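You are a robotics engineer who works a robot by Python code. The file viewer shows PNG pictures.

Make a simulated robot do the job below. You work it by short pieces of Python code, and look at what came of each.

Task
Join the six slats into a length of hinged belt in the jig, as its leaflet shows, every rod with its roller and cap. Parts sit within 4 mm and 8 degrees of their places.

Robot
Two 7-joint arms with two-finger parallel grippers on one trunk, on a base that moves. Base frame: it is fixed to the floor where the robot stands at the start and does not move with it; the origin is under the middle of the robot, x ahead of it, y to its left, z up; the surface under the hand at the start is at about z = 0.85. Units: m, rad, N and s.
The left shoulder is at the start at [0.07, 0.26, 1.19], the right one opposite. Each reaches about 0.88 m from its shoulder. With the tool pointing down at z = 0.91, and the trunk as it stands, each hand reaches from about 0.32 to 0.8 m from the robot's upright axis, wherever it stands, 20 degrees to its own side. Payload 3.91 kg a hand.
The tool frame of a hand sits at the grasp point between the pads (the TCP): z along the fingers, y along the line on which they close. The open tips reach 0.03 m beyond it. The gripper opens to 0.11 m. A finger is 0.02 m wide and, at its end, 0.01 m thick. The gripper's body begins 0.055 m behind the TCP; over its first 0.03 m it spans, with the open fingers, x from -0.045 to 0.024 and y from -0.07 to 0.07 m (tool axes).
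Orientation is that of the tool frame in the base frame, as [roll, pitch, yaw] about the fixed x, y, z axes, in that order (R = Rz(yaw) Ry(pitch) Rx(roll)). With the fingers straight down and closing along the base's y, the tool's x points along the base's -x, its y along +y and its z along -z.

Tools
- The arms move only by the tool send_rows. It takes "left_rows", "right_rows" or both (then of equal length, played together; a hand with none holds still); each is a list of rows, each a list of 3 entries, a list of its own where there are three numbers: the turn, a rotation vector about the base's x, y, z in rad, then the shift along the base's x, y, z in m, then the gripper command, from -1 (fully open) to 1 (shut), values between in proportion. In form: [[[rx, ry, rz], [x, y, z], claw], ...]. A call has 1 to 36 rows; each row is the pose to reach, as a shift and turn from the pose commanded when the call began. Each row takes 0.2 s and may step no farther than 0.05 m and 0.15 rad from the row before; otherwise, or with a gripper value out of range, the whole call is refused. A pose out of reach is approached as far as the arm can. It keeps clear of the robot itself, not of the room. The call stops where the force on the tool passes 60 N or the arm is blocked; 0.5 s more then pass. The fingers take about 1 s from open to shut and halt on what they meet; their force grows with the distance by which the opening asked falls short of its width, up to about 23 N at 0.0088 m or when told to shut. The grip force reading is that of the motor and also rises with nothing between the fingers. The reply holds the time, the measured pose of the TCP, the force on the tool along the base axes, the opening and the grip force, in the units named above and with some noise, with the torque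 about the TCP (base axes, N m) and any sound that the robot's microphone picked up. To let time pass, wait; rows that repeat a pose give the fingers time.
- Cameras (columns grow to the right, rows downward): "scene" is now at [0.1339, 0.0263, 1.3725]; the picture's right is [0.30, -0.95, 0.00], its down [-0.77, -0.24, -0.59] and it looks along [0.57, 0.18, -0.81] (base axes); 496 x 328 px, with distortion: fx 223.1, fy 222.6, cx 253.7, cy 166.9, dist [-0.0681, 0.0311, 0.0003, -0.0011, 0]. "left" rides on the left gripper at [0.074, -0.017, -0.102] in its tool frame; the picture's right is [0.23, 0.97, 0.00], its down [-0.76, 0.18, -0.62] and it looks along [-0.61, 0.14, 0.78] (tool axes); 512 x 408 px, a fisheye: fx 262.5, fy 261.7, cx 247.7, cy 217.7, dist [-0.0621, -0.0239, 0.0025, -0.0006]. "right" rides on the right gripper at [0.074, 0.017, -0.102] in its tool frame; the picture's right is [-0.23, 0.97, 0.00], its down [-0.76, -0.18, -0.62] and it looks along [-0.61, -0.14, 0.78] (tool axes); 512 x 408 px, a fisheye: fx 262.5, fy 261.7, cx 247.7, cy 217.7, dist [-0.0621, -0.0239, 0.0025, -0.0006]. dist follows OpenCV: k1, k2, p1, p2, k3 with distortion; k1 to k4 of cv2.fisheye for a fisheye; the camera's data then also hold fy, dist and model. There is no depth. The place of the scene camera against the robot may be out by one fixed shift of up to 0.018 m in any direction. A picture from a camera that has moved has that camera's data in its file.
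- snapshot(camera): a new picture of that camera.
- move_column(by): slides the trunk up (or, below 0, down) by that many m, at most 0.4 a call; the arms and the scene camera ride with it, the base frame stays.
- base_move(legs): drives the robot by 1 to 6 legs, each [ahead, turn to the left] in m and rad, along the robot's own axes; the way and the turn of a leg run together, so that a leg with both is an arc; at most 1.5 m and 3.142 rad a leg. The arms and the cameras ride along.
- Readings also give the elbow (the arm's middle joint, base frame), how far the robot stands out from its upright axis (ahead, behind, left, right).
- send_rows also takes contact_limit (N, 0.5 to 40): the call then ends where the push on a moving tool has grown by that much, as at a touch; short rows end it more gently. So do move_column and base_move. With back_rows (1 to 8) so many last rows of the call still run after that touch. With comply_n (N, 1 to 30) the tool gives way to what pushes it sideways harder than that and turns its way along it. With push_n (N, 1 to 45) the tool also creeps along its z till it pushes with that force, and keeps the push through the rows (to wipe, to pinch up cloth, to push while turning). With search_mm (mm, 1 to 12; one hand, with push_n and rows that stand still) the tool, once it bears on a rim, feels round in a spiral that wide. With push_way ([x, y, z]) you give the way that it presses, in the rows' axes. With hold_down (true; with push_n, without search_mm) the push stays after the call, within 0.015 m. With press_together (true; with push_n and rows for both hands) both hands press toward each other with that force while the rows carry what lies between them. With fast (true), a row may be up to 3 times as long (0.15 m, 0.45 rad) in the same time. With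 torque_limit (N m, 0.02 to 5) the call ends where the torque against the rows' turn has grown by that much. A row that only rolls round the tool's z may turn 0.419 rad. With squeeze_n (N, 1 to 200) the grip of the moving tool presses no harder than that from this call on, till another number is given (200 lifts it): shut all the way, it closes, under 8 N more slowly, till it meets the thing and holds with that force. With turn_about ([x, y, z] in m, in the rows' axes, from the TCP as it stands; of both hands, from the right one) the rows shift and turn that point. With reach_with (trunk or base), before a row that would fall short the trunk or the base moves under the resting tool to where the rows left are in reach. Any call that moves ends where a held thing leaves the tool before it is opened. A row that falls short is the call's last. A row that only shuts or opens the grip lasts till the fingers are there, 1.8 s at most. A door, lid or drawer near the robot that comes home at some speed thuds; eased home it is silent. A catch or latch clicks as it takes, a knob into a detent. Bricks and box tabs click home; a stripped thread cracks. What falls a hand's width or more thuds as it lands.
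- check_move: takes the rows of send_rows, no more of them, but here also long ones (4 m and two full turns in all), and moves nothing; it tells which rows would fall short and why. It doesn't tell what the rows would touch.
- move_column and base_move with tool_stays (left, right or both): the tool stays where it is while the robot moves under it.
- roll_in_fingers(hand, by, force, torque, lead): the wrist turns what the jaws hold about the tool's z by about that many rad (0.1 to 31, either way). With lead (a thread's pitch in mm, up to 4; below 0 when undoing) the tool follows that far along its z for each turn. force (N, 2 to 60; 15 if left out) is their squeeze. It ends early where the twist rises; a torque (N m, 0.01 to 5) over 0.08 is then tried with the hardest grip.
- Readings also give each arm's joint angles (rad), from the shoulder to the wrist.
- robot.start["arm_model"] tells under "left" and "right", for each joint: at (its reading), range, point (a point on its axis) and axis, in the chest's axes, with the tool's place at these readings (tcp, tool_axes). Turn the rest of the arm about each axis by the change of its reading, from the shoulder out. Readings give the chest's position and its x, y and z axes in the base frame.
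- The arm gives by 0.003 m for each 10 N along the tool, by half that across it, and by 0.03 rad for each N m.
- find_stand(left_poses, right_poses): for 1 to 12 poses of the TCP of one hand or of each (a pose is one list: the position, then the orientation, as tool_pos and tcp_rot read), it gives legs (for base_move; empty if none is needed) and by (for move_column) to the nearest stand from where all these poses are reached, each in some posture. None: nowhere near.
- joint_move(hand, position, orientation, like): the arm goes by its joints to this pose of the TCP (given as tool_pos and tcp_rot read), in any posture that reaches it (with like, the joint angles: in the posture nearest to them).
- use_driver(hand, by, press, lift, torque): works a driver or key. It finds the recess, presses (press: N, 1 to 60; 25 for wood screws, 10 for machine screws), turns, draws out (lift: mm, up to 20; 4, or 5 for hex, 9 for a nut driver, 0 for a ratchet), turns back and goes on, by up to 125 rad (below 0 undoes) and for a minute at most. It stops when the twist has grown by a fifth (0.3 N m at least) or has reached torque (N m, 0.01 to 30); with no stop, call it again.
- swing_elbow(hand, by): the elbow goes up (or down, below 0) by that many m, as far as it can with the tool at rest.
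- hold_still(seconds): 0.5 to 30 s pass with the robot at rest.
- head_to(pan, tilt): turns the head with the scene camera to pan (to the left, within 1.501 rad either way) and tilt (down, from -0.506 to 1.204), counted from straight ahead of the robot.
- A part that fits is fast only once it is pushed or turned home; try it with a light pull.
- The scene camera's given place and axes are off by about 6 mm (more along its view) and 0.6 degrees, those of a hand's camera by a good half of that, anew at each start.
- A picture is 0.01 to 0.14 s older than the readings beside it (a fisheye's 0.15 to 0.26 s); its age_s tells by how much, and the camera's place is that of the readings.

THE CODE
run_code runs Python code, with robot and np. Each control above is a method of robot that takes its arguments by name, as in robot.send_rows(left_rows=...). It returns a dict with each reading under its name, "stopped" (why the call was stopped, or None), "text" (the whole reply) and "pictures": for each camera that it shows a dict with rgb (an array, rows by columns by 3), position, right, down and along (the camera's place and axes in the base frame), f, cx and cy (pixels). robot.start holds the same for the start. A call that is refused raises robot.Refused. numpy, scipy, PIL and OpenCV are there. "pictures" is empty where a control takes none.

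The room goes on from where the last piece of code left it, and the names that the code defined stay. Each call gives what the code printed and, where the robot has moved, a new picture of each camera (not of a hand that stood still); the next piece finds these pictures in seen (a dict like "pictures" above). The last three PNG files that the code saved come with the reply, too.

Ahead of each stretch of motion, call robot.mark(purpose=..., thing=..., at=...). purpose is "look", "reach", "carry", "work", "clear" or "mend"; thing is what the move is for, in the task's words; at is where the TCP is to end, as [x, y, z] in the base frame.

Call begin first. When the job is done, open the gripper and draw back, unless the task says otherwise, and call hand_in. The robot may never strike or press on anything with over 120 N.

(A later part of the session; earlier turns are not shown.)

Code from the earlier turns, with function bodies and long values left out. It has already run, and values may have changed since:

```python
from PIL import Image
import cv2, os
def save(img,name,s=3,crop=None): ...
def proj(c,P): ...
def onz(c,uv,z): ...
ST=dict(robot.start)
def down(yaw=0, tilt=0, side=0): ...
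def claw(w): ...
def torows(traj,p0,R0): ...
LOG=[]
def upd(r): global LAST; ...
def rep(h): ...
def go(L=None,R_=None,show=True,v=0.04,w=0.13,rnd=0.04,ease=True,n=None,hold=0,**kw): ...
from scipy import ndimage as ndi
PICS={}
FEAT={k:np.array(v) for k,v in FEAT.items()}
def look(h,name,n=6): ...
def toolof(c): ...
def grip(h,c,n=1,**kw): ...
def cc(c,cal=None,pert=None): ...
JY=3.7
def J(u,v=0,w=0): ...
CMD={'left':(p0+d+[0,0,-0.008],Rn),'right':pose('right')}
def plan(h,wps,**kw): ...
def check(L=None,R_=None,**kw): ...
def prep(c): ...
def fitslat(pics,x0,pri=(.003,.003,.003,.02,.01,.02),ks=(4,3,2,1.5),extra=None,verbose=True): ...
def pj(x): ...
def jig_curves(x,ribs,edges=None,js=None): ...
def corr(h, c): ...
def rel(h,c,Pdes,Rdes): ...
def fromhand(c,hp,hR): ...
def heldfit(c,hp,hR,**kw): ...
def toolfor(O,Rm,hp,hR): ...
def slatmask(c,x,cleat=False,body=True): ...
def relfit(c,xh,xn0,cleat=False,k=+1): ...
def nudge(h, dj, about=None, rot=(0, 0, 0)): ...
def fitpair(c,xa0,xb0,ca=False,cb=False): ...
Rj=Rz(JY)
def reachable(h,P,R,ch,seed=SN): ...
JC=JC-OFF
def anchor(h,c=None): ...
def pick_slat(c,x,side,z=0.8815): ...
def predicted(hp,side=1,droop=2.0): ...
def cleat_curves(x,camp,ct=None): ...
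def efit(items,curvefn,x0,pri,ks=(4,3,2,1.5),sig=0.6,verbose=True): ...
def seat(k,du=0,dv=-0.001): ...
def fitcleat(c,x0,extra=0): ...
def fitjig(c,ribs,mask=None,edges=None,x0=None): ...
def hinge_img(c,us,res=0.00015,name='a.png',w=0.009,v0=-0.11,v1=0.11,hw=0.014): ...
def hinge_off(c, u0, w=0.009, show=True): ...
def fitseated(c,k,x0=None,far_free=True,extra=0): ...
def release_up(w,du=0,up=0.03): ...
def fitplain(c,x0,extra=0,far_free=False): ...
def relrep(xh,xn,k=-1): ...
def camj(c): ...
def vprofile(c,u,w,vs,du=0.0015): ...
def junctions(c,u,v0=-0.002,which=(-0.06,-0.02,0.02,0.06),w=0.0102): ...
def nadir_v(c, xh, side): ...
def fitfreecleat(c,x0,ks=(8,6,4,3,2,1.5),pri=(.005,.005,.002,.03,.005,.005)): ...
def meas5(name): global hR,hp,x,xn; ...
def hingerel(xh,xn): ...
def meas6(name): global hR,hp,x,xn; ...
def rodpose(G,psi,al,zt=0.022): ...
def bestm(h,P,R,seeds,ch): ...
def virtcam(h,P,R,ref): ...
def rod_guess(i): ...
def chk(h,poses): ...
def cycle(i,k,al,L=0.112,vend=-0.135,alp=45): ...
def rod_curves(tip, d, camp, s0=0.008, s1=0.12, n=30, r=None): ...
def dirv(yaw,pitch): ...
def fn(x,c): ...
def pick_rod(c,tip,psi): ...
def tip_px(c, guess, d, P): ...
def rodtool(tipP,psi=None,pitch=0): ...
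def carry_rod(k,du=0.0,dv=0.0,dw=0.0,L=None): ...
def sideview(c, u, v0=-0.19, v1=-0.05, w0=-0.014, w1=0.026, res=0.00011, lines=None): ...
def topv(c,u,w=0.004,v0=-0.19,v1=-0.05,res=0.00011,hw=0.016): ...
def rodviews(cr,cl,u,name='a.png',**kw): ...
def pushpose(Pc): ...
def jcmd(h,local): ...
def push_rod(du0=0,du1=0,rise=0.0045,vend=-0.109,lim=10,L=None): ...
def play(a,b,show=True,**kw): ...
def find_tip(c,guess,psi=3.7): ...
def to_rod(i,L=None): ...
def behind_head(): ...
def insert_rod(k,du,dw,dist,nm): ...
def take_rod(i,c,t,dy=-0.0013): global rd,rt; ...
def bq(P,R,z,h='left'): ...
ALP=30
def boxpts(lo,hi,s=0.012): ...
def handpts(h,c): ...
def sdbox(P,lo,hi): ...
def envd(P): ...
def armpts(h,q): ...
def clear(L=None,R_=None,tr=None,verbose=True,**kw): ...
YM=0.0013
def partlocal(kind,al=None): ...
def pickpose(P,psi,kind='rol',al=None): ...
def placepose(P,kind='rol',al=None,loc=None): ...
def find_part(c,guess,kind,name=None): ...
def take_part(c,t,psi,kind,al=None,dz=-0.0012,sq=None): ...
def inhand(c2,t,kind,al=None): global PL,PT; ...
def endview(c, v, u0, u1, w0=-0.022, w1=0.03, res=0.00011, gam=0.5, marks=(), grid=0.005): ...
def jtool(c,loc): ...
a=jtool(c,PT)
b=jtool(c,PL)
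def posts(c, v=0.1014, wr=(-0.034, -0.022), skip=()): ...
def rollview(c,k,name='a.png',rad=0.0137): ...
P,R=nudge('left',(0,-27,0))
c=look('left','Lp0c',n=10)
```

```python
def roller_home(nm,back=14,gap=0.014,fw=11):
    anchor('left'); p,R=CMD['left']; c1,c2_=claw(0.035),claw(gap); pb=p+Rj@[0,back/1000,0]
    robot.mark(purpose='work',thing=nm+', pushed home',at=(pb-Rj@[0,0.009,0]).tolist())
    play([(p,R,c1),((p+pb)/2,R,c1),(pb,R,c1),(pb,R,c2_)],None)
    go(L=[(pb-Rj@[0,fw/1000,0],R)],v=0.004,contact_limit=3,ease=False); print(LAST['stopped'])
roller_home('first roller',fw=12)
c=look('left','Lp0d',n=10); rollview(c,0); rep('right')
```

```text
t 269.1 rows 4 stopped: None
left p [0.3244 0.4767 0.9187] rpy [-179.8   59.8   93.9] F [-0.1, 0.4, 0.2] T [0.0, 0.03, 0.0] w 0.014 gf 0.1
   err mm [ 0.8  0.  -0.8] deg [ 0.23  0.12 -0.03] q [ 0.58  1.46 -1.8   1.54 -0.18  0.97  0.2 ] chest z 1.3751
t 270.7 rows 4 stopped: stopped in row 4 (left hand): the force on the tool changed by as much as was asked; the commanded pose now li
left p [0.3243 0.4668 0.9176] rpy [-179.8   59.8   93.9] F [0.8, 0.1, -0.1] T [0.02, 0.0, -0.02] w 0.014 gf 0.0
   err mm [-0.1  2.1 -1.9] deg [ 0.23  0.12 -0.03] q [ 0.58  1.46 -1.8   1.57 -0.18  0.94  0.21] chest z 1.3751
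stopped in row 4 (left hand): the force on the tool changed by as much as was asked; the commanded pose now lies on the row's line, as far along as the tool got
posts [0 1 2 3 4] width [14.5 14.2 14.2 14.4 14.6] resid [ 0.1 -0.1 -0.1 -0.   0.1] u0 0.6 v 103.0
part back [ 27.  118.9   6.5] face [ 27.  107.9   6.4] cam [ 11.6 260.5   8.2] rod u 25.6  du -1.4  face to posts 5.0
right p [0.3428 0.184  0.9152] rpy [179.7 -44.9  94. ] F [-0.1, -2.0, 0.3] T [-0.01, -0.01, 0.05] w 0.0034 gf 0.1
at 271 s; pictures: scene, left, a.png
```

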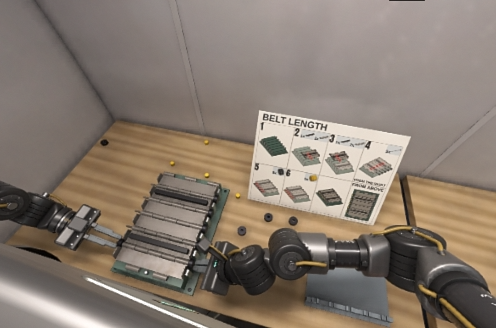

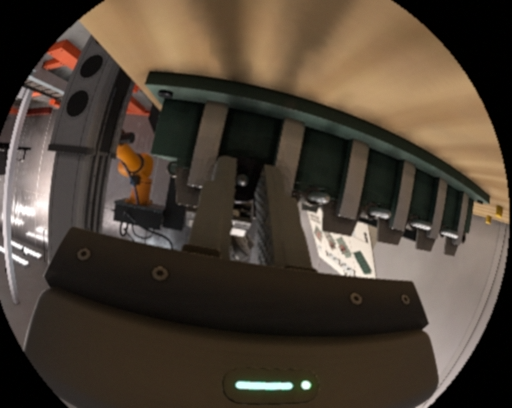

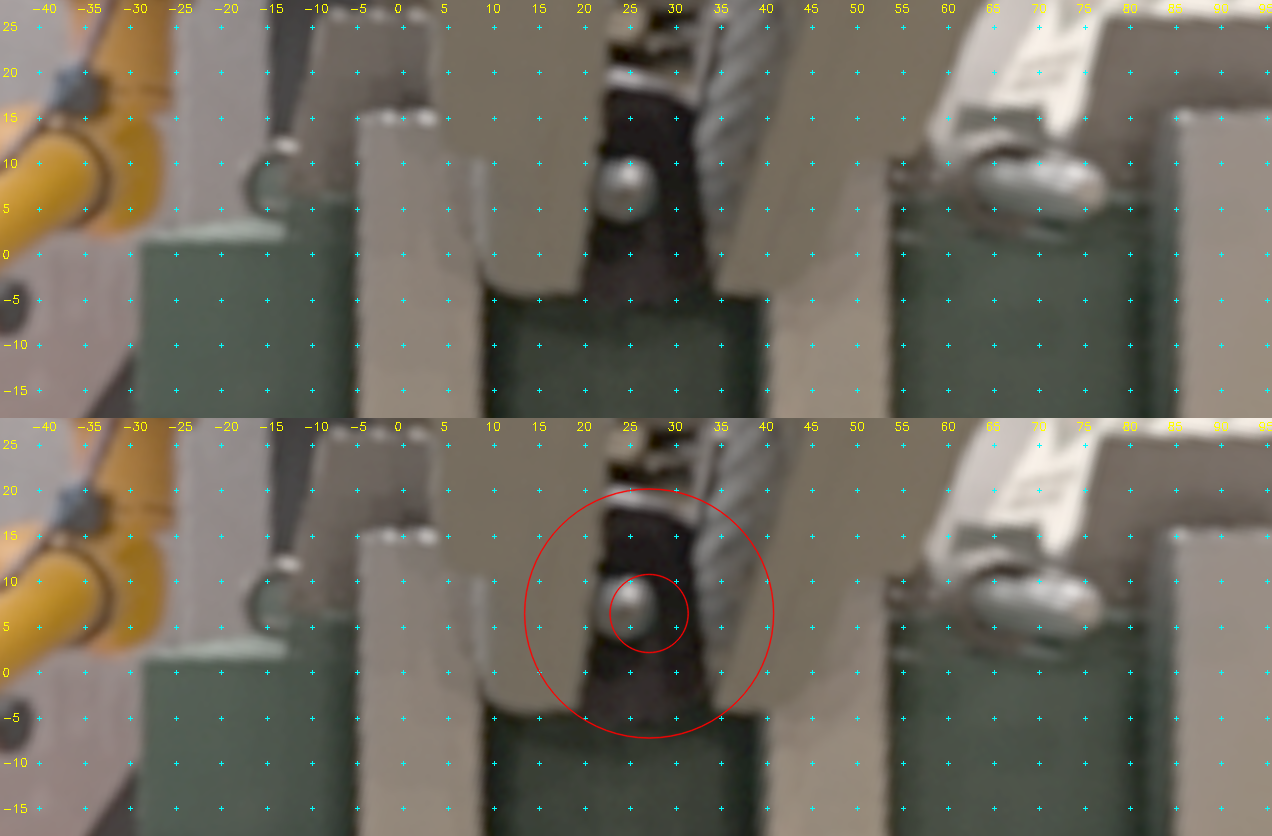

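```python
for al in (40,45):
  for ps in (40,55,70):
    P,R=pickpose(FEAT['r5'],ps,'rol',al); hp={k:P+v@R.T for k,v in handpts('left',claw(0.044)).items()}
    s=', '.join('%s-%s %.0f'%(k,o,d.min()*1000) for k,Q in hp.items() for o,d in envd(Q).items() if d.min()<0.05 and (k,o)!=('finger','table'))
    print(al,ps,bq(P,R,1.376),'|',s)
anchor('left'); p0,R0=CMD['left']
P,R=pickpose(FEAT['r5'],55,'rol',45); H=P+[0,0,0.03]
wl=[(p0+Rj@[0,0.035,0.008],R0),(np.array([0.45,0.60,0.975]),down(255,8),claw(0.035)),(H+[-0.02,-0.03,0.025],R,claw(0.044)),(H,R,claw(0.044))]
clear(L=wl,rnd=0.03,w=0.14); check(L=wl,rnd=0.03,w=0.14); check(L=wl+[(P,R)],rnd=0.03,w=0.14)
cs=look('scene','S_r0'); save(cs['rgb'],'a.png',5,(20,100,260,300))
for nm in ('S_r0',):
    o=cc(cs); print(onz(o,np.array([100.,135.]),0.849),onz(o,np.array([60.,190.]),0.849))
```

```text
40 40 ok  m0.58 q7 -0.8 q6 -0.0 q5 -0.1 | finger-wall 21, body-table 43, body-wall 21, cam-wall 18
40 55 ok  m0.55 q7 -0.6 q6 -0.1 q5 -0.3 | finger-wall 26, body-table 43, body-wall 41, cam-wall 26
40 70 ok  m0.15 q7 -0.4 q6 -0.0 q5 -0.5 | finger-wall 33, body-table 43, cam-wall 35
45 40 ok  m0.66 q7 -0.9 q6 -0.1 q5 -0.1 | finger-wall 21, body-table 36, body-wall 26, cam-wall 27
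45 55 ok  m0.64 q7 -0.7 q6 -0.3 q5 -0.3 | finger-wall 27, body-table 36, body-wall 47, cam-wall 37
45 70 ok  m0.42 q7 -0.6 q6 -0.4 q5 -0.5 | finger-wall 34, body-table 36, cam-wall 49
18 rows; tight: left finger-jig -5@0, left finger-wall 27@17, left cam-table 28@0
  left q end [ 0.8   1.05 -1.34  0.83 -0.35 -0.45 -1.01] min margin [1.66 1.04 0.85 0.8  0.3  1.01 1.99] max step 0.21
18 rows: every row is in reach
19 rows: every row is in reach
[0.6969 0.8529 0.849 ] [0.424  0.8004 0.849 ]
at 271 s; pictures: scene, a.png
```

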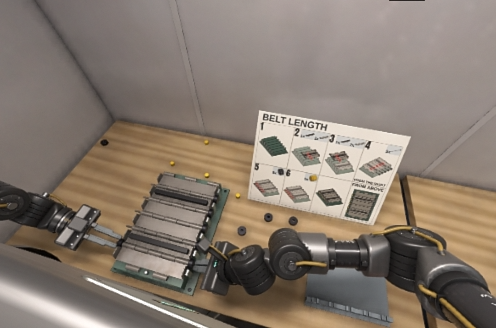

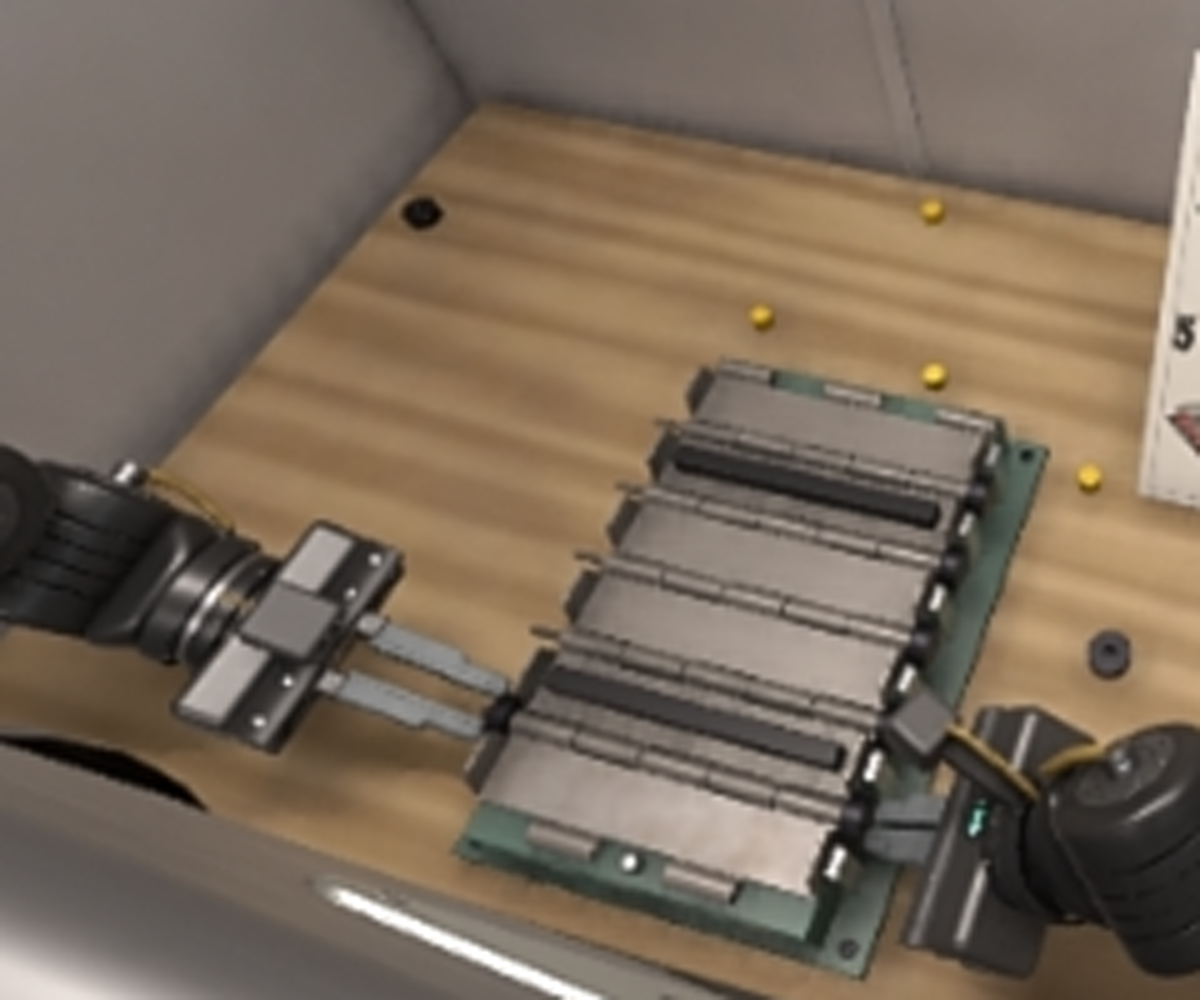

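```python
print(ST['left_elbow'], onz(cc(cs),np.array([86.,154.]),0.849), onz(cc(cs),np.array([56.,188.]),0.849), onz(cc(cs),np.array([116.,120.6]),0.849))
robot.mark(purpose='reach',thing='second roller',at=P.tolist())
go(L=wl,rnd=0.03,w=0.14,hold=2); c=look('left','Lr5h'); t=find_part(c,FEAT['r5'],'rol','b.png'); print(t,ST['left_elbow'])
```

```text
[0.2205, 0.6294, 1.3115] [0.5907 0.8332 0.849 ] [0.4261 0.8212 0.849 ] [0.7952 0.8457 0.849 ]
t 275.3 rows 20 stopped: None
left p [0.6439 0.7803 0.9099] rpy [-179.8  -45.3   54.9] F [0.2, 0.7, -0.4] T [-0.02, 0.01, 0.0] w 0.0443 gf 0.0
   err mm [ 0.3 -0.7  1.8] deg [ 0.3  -0.03  0.09] q [ 0.94  1.06 -1.65  0.85 -0.33 -0.41 -0.82] chest z 1.375
[0.6592 0.7951 0.86  ] [0.3569, 0.577, 1.2491]
at 275 s; pictures: scene, left, b.png
```

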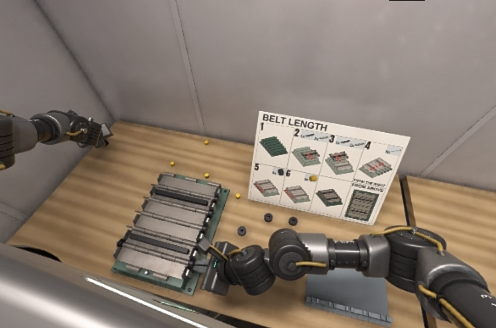

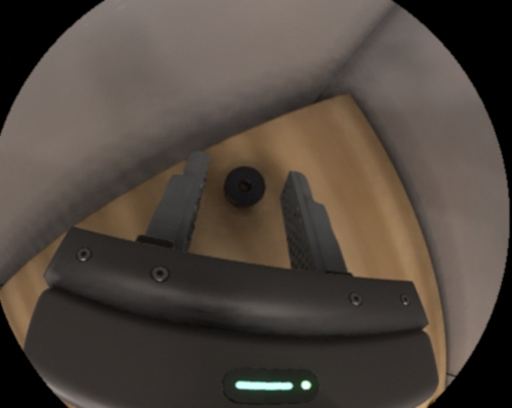

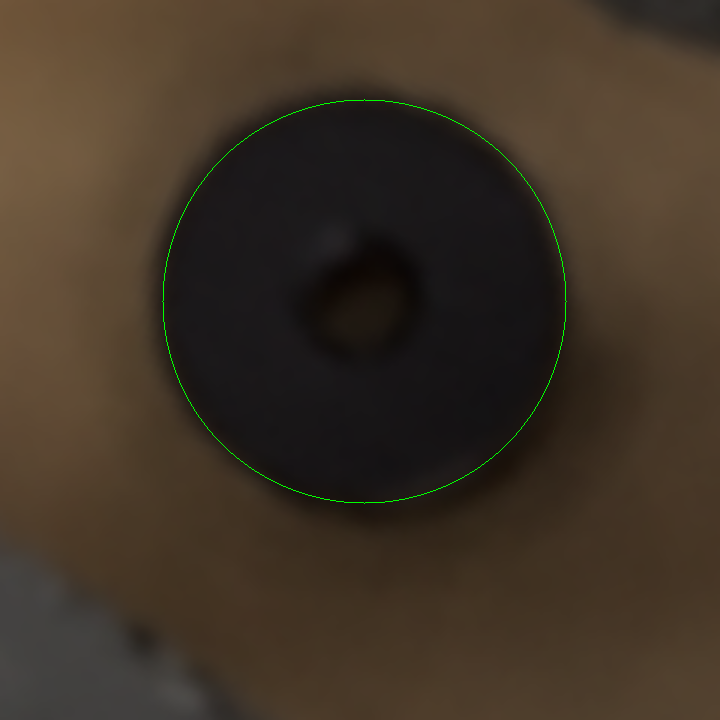

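```python
def partlocal(kind,al=None):
    al=ALP if al is None else al; a=np.radians(al); fw=np.array([np.cos(a),0,np.sin(a)]); up=np.array([np.sin(a),0,-np.cos(a)])
    return np.array([-0.0095,YM,0.030])+np.interp(al,[30,45],[0.004,0.0015])*fw-(0.0015 if kind=='rol' else 0.0035)*up, fw, up
def take_part(c,t,psi,kind,al=None,dz=-0.0006):
    P,R=pickpose(t,psi,kind,al); pt=toolof(c)[0]
    P=P+np.r_[(CMD['left'][0]-pt)[:2],dz]; w=0.038 if kind=='rol' else 0.026
    go(L=[(P+[0,0,0.012],R),(P,R,claw(w))],v=0.012,rnd=0.006); grip('left',1.0)
take_part(c,t,55,'rol',45); c2=look('left','Lr5g'); save(c2['rgb'],'a.png',4,(150,100,350,260)); inhand(c2,t,'rol',45); print(partlocal('rol',45)[0]*1000)
```

```text
t 276.6 rows 5 stopped: None
left p [0.6478 0.783  0.8786] rpy [-179.8  -45.1   54.9] F [-0.1, 0.3, 0.4] T [0.01, -0.01, 0.0] w 0.0381 gf 0.0
   err mm [-0.9 -0.2  0.8] deg [0.16 0.07 0.04] q [ 0.88  0.95 -1.65  0.64 -0.28 -0.31 -0.83] chest z 1.375
t 277.4 stopped None
left p [0.648  0.7831 0.8784] rpy [-179.8  -45.1   54.9] F [0.1, 0.7, 1.1] T [0.01, -0.02, -0.01] w 0.0267 gf 23.0
part face in tool [-10.8   1.2  34.2]
[-9.5     1.3    32.1213]
at 277 s; pictures: scene, left, a.png
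```

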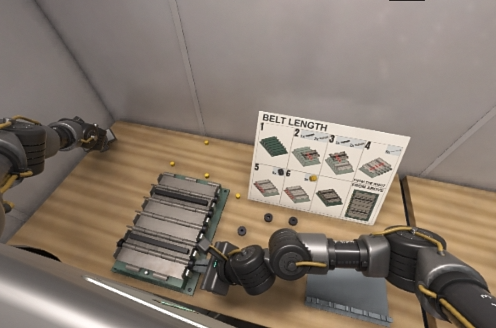

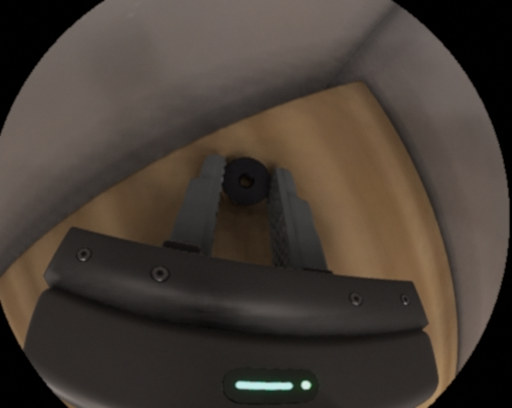

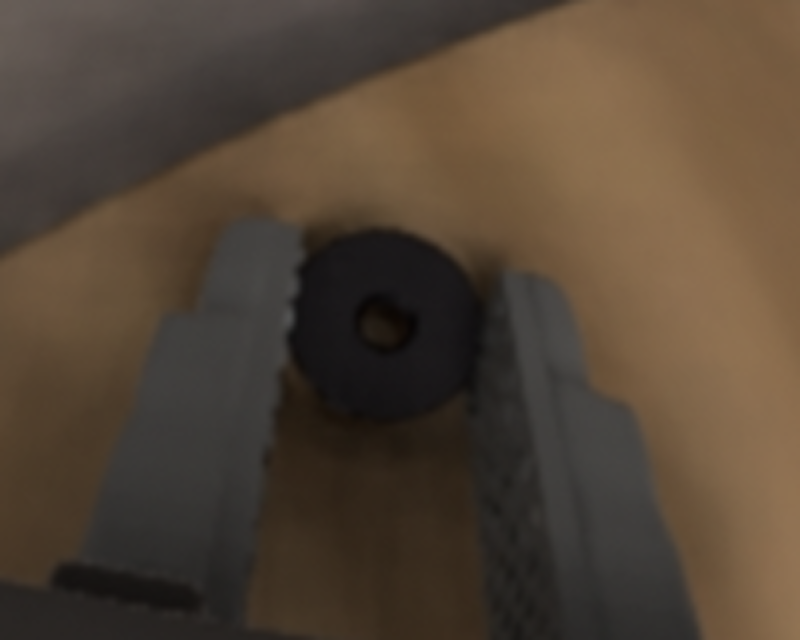

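```python
Pp,Rp=placepose(J(0.0765,0.130,0.005),al=45,loc=PL); p,R=CMD['left']
wl=[(p+[-0.008,-0.015,0.045],R),(np.array([0.50,0.62,0.96]),down(255,0)),(Pp+Rj@[0,0.035,0.012],Rp),(Pp,Rp)]
clear(L=wl,rnd=0.025,w=0.14)
if check(L=wl,rnd=0.025,w=0.14):
    robot.mark(purpose='carry',thing='second roller, to the second rod',at=Pp.tolist())
    go(L=wl,rnd=0.025,w=0.14,hold=3); c=look('left','Lp1a',n=10); rollview(c,1)
```

```text
16 rows; tight: left finger-table 13@0, left finger-jig 8@15
  left q end [ 0.43  1.49 -1.36  1.62 -0.52  0.66  0.16] min margin [1.58 1.06 0.98 0.71 0.28 1.3  2.14] max step 0.23
16 rows: every row is in reach
t 281.3 rows 19 stopped: None
left p [0.3705 0.4934 0.9237] rpy [-179.7   44.7   93.7] F [-0.5, -0.8, -0.8] T [0.03, 0.02, -0.01] w 0.0267 gf 22.8
   err mm [-1.4  1.5  1.3] deg [ 0.29  0.25 -0.19] q [ 0.62  1.5  -1.58  1.63 -0.5   0.66  0.18] chest z 1.3737
posts [0 1 2 3 4 5] width [14.2 14.4 14.5 14.3 14.4 14.6] resid [ 0.3 -0.  -0.3 -0.2 -0.1  0.3] u0 1.7 v 103.3
part back [ 75.3 142.5   6. ] face [ 75.3 131.5   5.9] cam [ 60.6 282.2  44.5] rod u 76.7  du 1.4  face to posts 28.2
at 281 s; pictures: scene, left, a.png
```

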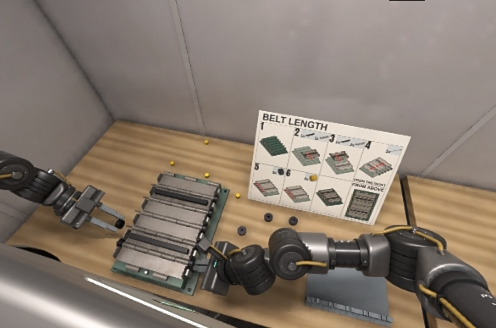

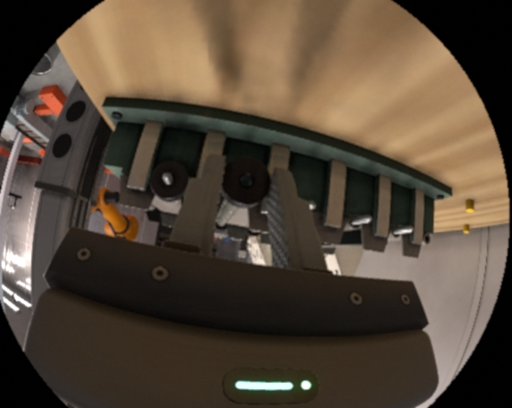

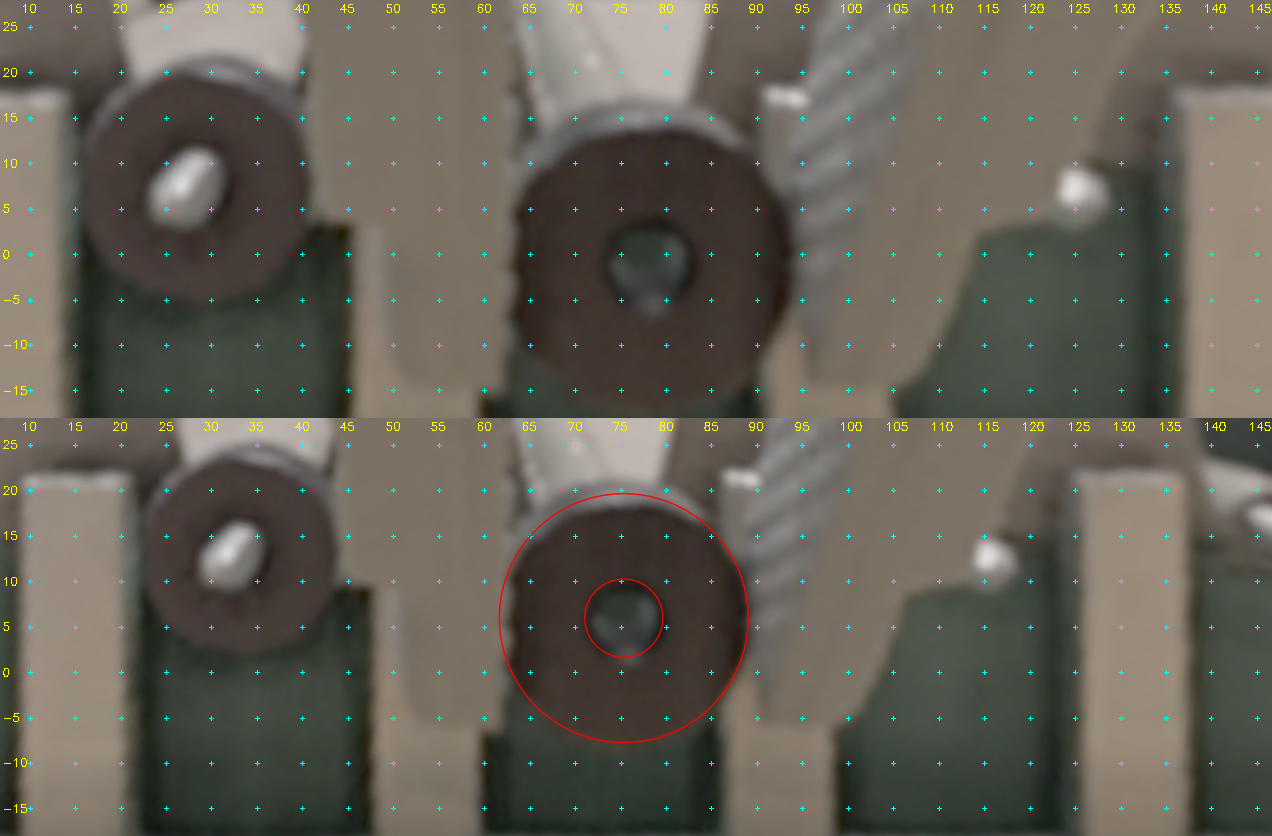

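```python
def slide_on(du,dw,dist,nm,lim=4):
    P1,R=nudge('left',(du,-3,dw)); P,_=nudge('left',(du,-dist,dw))
    robot.mark(purpose='work',thing=nm+', onto its rod',at=P.tolist())
    go(L=[(P1,R),(P,R)],v=0.005,rnd=0.002,contact_limit=lim,ease=False); print(LAST['stopped'])
slide_on(0.9,0,35,'second roller'); c=look('left','Lp1b',n=10); rollview(c,1)
```

```text
t 283.5 rows 8 stopped: stopped in row 8 (left hand): the force on the tool changed by as much as was asked; the commanded pose now li
left p [0.3743 0.4623 0.9232] rpy [-179.7   44.7   93.7] F [-1.0, 0.4, 0.7] T [0.08, -0.01, 0.01] w 0.0267 gf 23.0
   err mm [-0.7  5.3  0.8] deg [ 0.29  0.25 -0.19] q [ 0.61  1.49 -1.56  1.72 -0.47  0.58  0.23] chest z 1.3736
stopped in row 8 (left hand): the force on the tool changed by as much as was asked; the commanded pose now lies on the row's line, as far along as the tool got
posts [0 1 2 3 4 5] width [14.  14.3 14.2 14.2 14.4 14.6] resid [ 0.1  0.  -0.2 -0.1  0.   0.1] u0 0.4 v 102.7
part back [ 75.  112.    6.9] face [ 74.9 101.    6.8] cam [ 60.4 251.8  45.3] rod u 75.4  du 0.5  face to posts -1.7
at 284 s; pictures: scene, left, a.png
```

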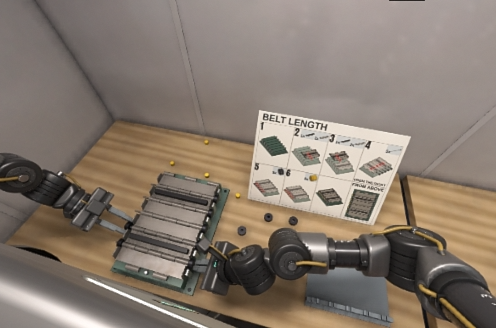

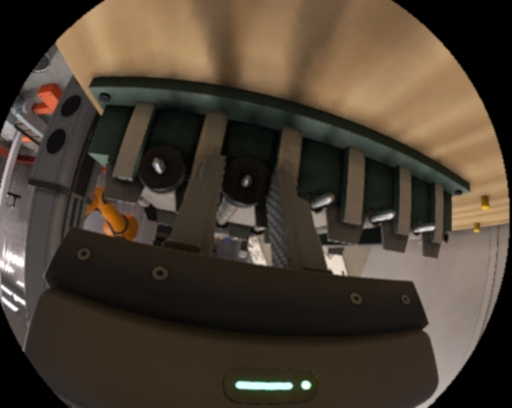

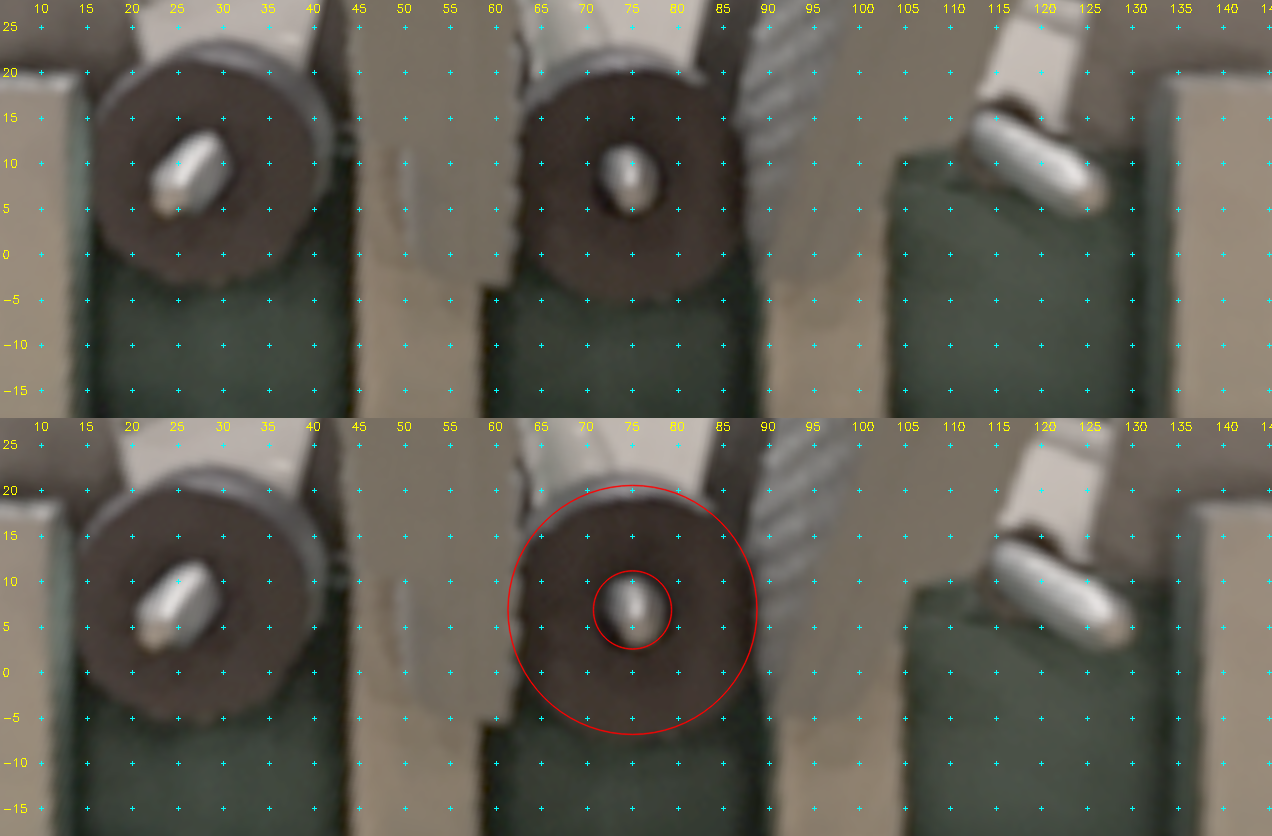

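```python
roller_home('second roller',back=12,gap=0.016,fw=10)
anchor('left'); p0,R0=CMD['left']; pr,Rr=CMD['right']
P,R=pickpose(FEAT['r1'],-2,'rol',30); H=P+[0,0,0.03]
wl=[(p0+Rj@[0,0.028,0.012],R0),(np.array([0.42,0.47,1.01]),down(255,20),claw(0.03)),(np.array([0.47,0.25,1.0]),down(200,-18),claw(0.04)),(H+[0,0.005,0.04],R,claw(0.044)),(H,R,claw(0.044))]
REST=(np.array([0.37,-0.20,0.99]),down(JY+270-35,-30))
wr=[(pr+Rj@[0,-0.03,0.012],Rr),REST]
tl=plan('left',wl,rnd=0.03,w=0.14); tr_=plan('right',wr,rnd=0.03,w=0.14); tr_=tr_+[tr_[-1]]*(len(tl)-len(tr_))
clear(tr=(tl,tr_)); check(L=wl+[(P,R)],rnd=0.03,w=0.14); check(R_=wr)
```

```text
t 289.8 rows 4 stopped: None
left p [0.3729 0.4751 0.9233] rpy [-179.6   44.9   93.8] F [-0.3, -0.6, 0.8] T [0.03, 0.01, 0.03] w 0.0266 gf 22.0
   err mm [-0.6  0.8  0.1] deg [ 0.12  0.32 -0.21] q [ 0.61  1.49 -1.56  1.69 -0.48  0.61  0.21] chest z 1.375
t 290.9 rows 3 stopped: None
left p [0.3745 0.4642 0.9247] rpy [-179.6   44.9   93.8] F [0.2, -0.1, -0.4] T [0.01, 0.0, -0.01] w 0.0266 gf 21.8
   err mm [ 0.3 -0.1  1.5] deg [ 0.12  0.32 -0.21] q [ 0.61  1.49 -1.56  1.72 -0.47  0.58  0.23] chest z 1.3745
None
19 rows; tight: left finger-jig -5@0, left body-jig 23@18, right ik -41@12, right finger-jig 10@0
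  left q end [ 1.34 -0.14 -2.49  2.15 -1.43 -1.04  0.97] min margin [1.37 0.21 0.04 0.04 0.04 0.97 1.85] max step 0.23
  right q end [ 1.23  0.97 -2.39  2.47 -0.   -0.8  -2.05] min margin [1.74 0.45 0.18 0.04 0.64 1.   0.88] max step 0.82
20 rows: left hand would fall short: row 18, 19, 20 (row 18: the arm would meet the other arm; short by 0.034 m and 0.07 rad; the last pose is in reach with the trunk moved by -0.1 m; with reach_with the robot looks for a place from which the rows are in reach)
12 rows: right hand would fall short: row 10, 11, 12 (row 10: joint 4 at its end (1 is at the shoulder); short by 0.034 m and 0.07 rad; the last pose is in reach with the trunk moved by 0.05 m; with reach_with the robot looks for a place from which the rows are in reach)
at 291 s; pictures: scene
```

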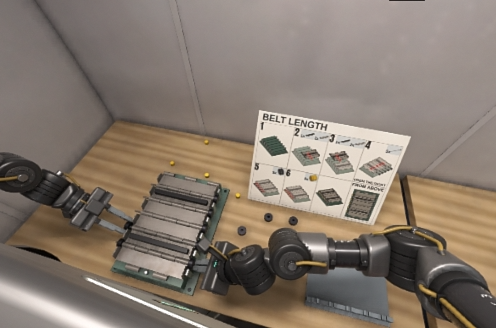

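```python
c_old=PICS['Lp1b']; c=look('left','Lp1c',n=10); rollview(c,1)
Image.fromarray(np.hstack([cv2.resize(np.clip((x['rgb'][130:240,130:330]/255.)**0.55*255,0,255).astype(np.uint8),None,fx=3.5,fy=3.5,interpolation=cv2.INTER_CUBIC) for x in (c_old,c)])).save('b.png')
print([ (l.get('clock'),l.get('left_grip_width')) for l in LOG[-4:]])
```

```text
posts [0 1 2 3 4 5] width [13.9 14.1 14.1 14.  14.1 14.7] resid [ 0.3  0.  -0.3 -0.2 -0.1  0.3] u0 1.6 v 100.8
part back [ 76.3 113.    7. ] face [ 76.3 102.    6.9] cam [ 61.5 252.8  45.1] rod u 76.6  du 0.3  face to posts 1.2
[(281.3, 0.0267), (283.5, 0.0267), (289.8, 0.0266), (290.9, 0.0266)]
at 291 s; pictures: a.png, b.png
```

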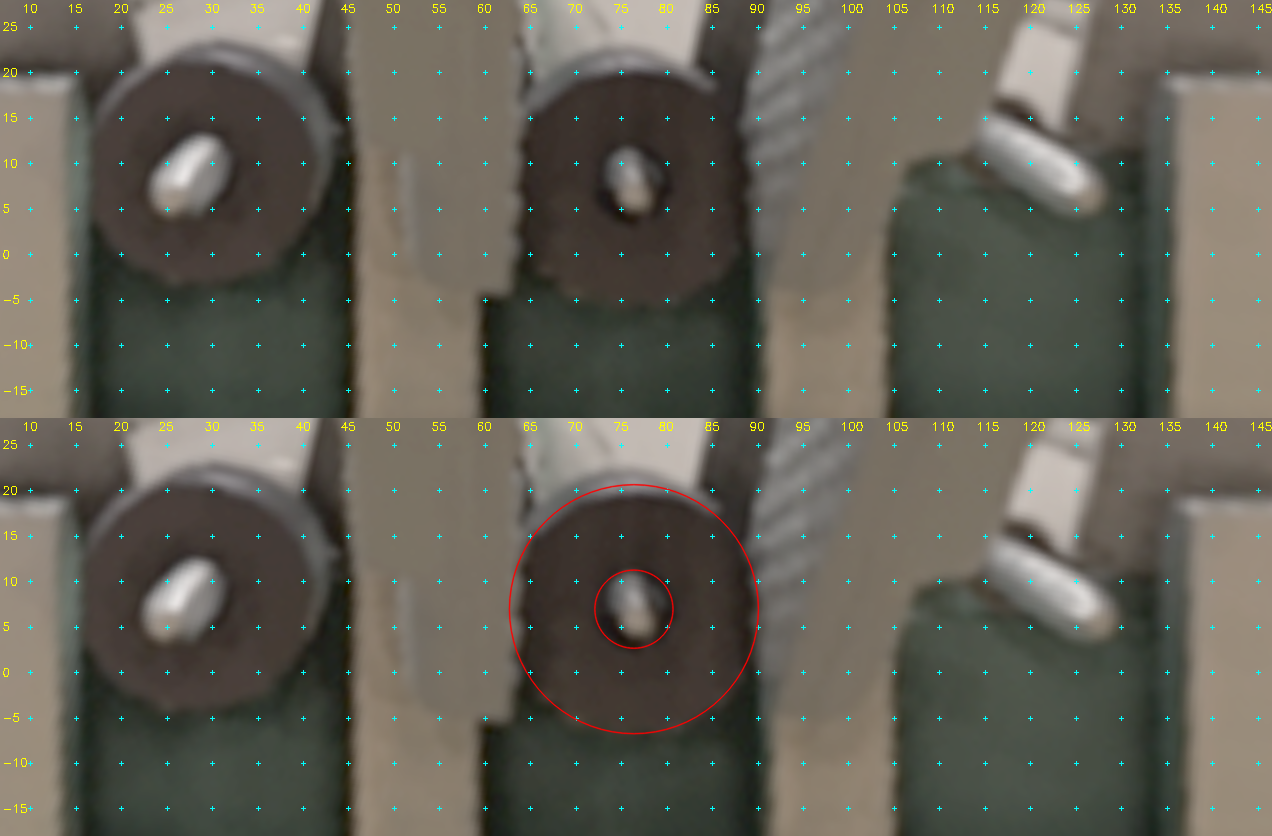

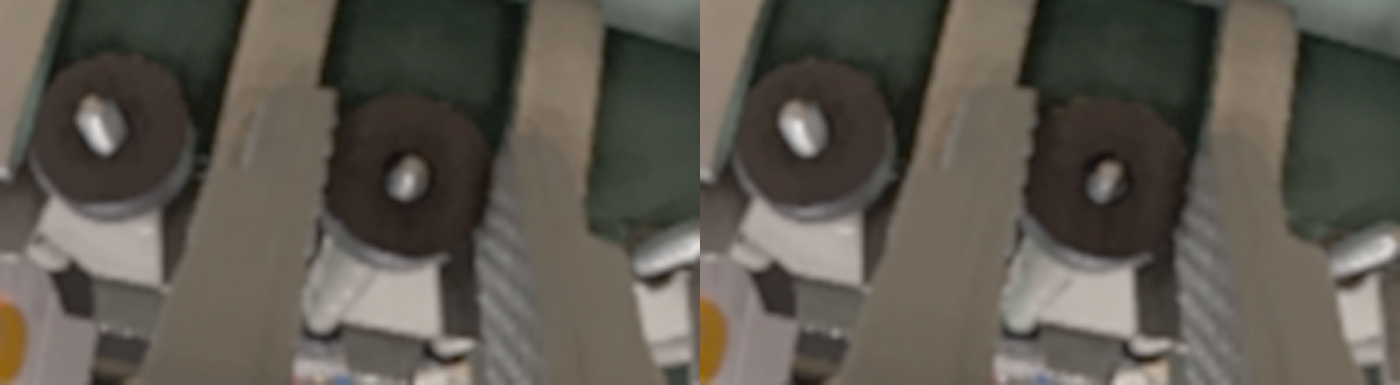

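```python
def roller_home(nm,back=14,gap=0.016,fw=11):
    anchor('left'); p,R=CMD['left']; c1,c2_=claw(0.036),claw(gap); pb=p+Rj@[0,back/1000,0]
    robot.mark(purpose='work',thing=nm+', pushed home',at=(pb-Rj@[0,(fw-2)/1000,0]).tolist())
    grip('left',c1)
    if ST['left_grip_width']<0.031: print('not open'); return False
    play([((p+pb)/2,R,c1),(pb,R,c1),(pb,R,c1),(pb,R,c2_)],None)
    if ST['left_grip_width']>gap+0.003: print('not behind'); return False
    go(L=[(pb-Rj@[0,fw/1000,0],R)],v=0.004,contact_limit=3,ease=False); print(LAST['stopped']); return True
roller_home('second roller',back=13.5,fw=14)
c=look('left','Lp1d',n=10); rollview(c,1)
```

```text
t 291.4 stopped None
left p [0.3746 0.4643 0.9245] rpy [-179.6   44.9   93.9] F [0.6, -0.4, 0.2] T [0.01, -0.01, 0.02] w 0.0368 gf 0.0
t 292.9 rows 4 stopped: None
left p [0.3738 0.4789 0.9244] rpy [-179.6   44.9   93.9] F [0.0, 0.3, 0.1] T [-0.02, -0.03, 0.0] w 0.0157 gf 0.0
   err mm [ 0.2  1.2 -0.3] deg [ 0.06  0.27 -0.12] q [ 0.61  1.5  -1.56  1.68 -0.49  0.62  0.2 ] chest z 1.3746
t 294.5 rows 4 stopped: stopped in row 4 (left hand): the force on the tool changed by as much as was asked; the commanded pose now li
left p [0.373  0.4674 0.9238] rpy [-179.6   44.7   94. ] F [-0.5, 0.2, 0.0] T [0.01, 0.0, 0.04] w 0.0157 gf 0.0
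   err mm [-1.5  3.7 -0.9] deg [ 0.23  0.32 -0.04] q [ 0.6   1.49 -1.55  1.71 -0.48  0.59  0.22] chest z 1.3746
stopped in row 4 (left hand): the force on the tool changed by as much as was asked; the commanded pose now lies on the row's line, as far along as the tool got
posts [0 1 2 3 4 5] width [14.1 14.3 14.3 14.1 14.3 14.7] resid [ 0.2  0.  -0.2 -0.2 -0.1  0.3] u0 1.6 v 102.4
part back [ 76.7 116.2   5.8] face [ 76.6 105.2   5.8] cam [ 61.9 256.   43.9] rod u 76.6  du -0.1  face to posts 2.8
at 295 s; pictures: scene, left, a.png
```

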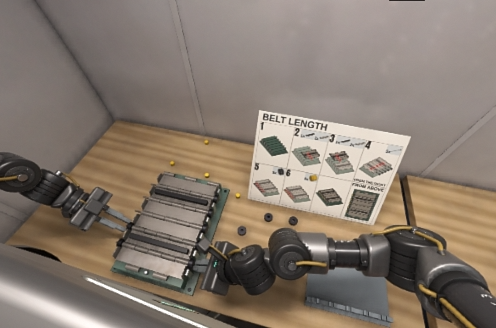

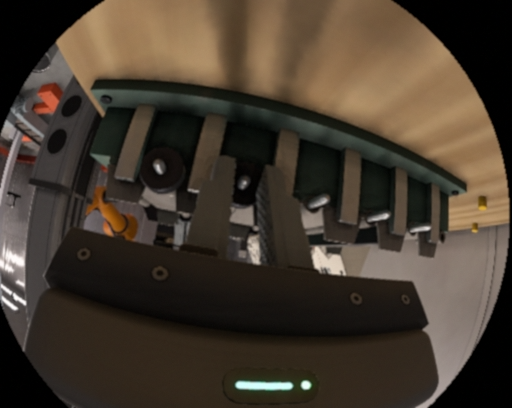

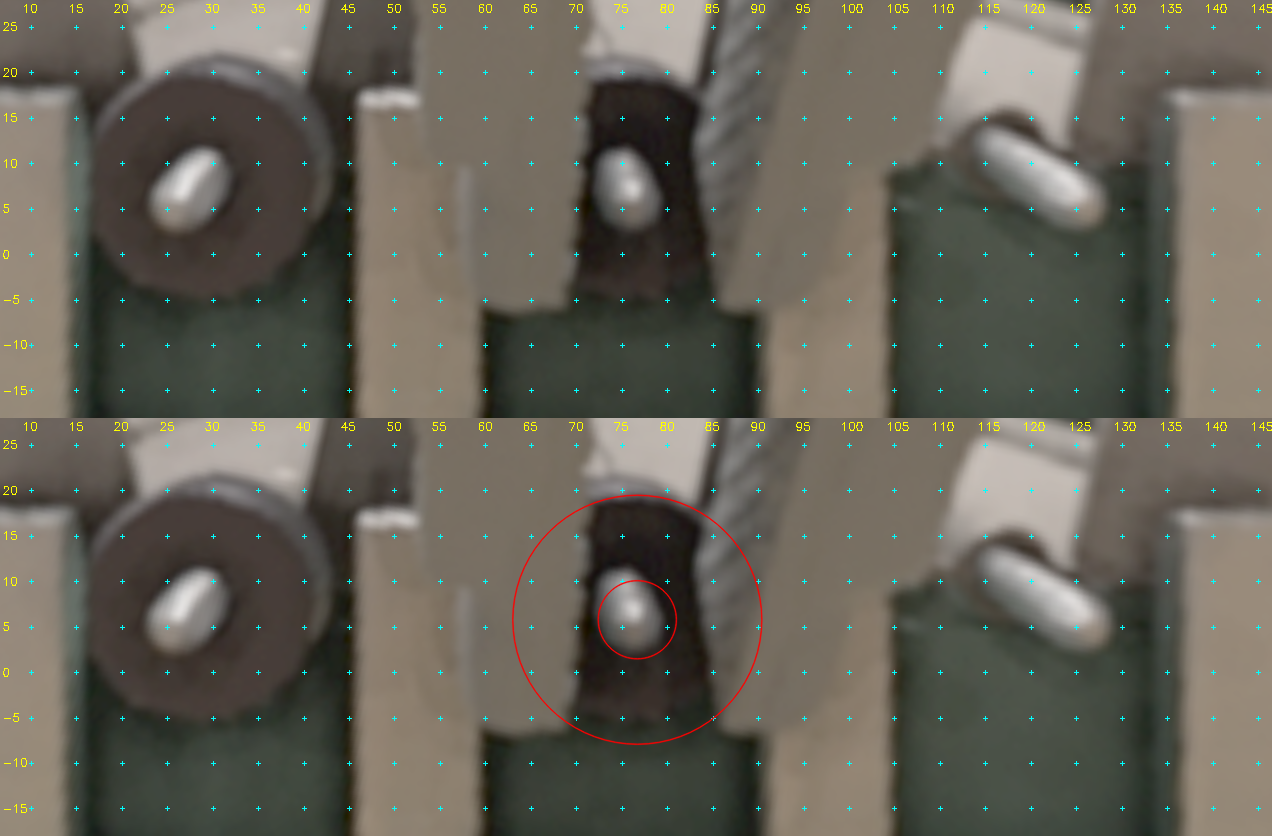

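```python
def check2(tl,tr_):
    d={}
    if tl: d['left_rows']=torows(tl,*CMD['left'])
    if tr_: d['right_rows']=torows(tr_,*CMD['right'])
    for k in d:
        if len(d[k])>36: d[k]=[d[k][i] for i in np.linspace(0,len(d[k])-1,36).round().astype(int)]
    r=robot.check_move(**d); print(r['text'][:700]); return r['text'].startswith('every row is in reach')
def pad(t,n,front=None): return t+[t[-1]]*(n-len(t)) if front is None else [front]*(n-len(t))+t
anchor('left'); p0,R0=CMD['left']; pr,Rr=CMD['right']
P,R=pickpose(FEAT['r1'],-2,'rol',30); H=P+[0,0,0.03]
wl=[(p0+Rj@[0,0.028,0.012],R0),(np.array([0.42,0.47,1.01]),down(255,20),claw(0.03)),(np.array([0.47,0.25,1.0]),down(200,-18),claw(0.04)),(H+[0,0.0,0.04],R,claw(0.044)),(H,R,claw(0.044))]
REST=(np.array([0.42,-0.17,0.95]),down(JY+270-20,-35))
wr=[(pr+Rj@[0,-0.03,0.012],Rr),REST]
tl=plan('left',wl,rnd=0.03,w=0.14); tr_=pad(plan('right',wr,rnd=0.03,w=0.14),len(tl))
clear(tr=(tl,tr_)); check2(tl+[(P,R,0)],tr_+[tr_[-1]])
```

```text
19 rows; tight: left finger-jig -4@0, left body-jig 23@18, right finger-jig 10@0
  left q end [ 1.34 -0.14 -2.49  2.15 -1.43 -1.04  0.97] min margin [1.37 0.19 0.04 0.04 0.04 0.97 1.84] max step 0.24
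  right q end [ 0.59  0.97 -1.3   2.32 -0.74 -0.59 -2.1 ] min margin [1.74 0.45 0.79 0.19 0.73 1.23 0.88] max step 0.10
every row is in reach
at 295 s; pictures: scene
```

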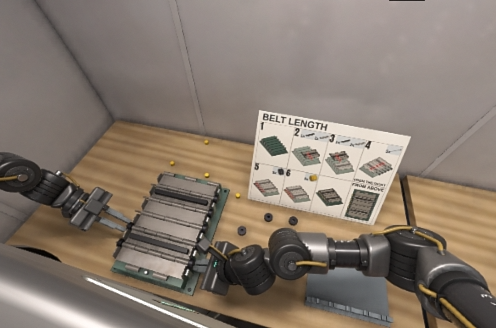

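```python
robot.mark(purpose='reach',thing='third roller',at=P.tolist())
play(tl+[tl[-1]]*2,tr_+[tr_[-1]]*2); c=look('left','Lr1h'); t=find_part(c,FEAT['r1'],'rol','b.png'); print(t,ST['left_elbow'])
```

```text
t 299.0 rows 21 stopped: None
left p [0.4753 0.1298 0.9134] rpy [179.9 -30.4  -1.9] F [0.0, 0.5, -0.5] T [-0.03, -0.02, 0.0] w 0.0436 gf 0.1
   err mm [0.9 1.6 2.2] deg [-0.09 -0.36  0.01] q [ 1.38 -0.2  -2.57  2.15 -1.33 -1.03  0.99] chest z 1.3777
right p [ 0.419  -0.1716  0.9463] rpy [180.  -34.9  73.9] F [-0.1, 0.0, 0.0] T [-0.01, 0.02, 0.02] w 0.0034 gf 0.2
   err mm [-1.  -1.6 -3.7] deg [-0.11  0.    0.19] q [ 0.92  0.97 -1.81  2.31 -0.42 -0.58 -2.13] chest z 1.3777
[0.4838 0.127  0.86  ] [0.5433, 0.1696, 1.2793]
at 299 s; pictures: scene, right, left, b.png
```

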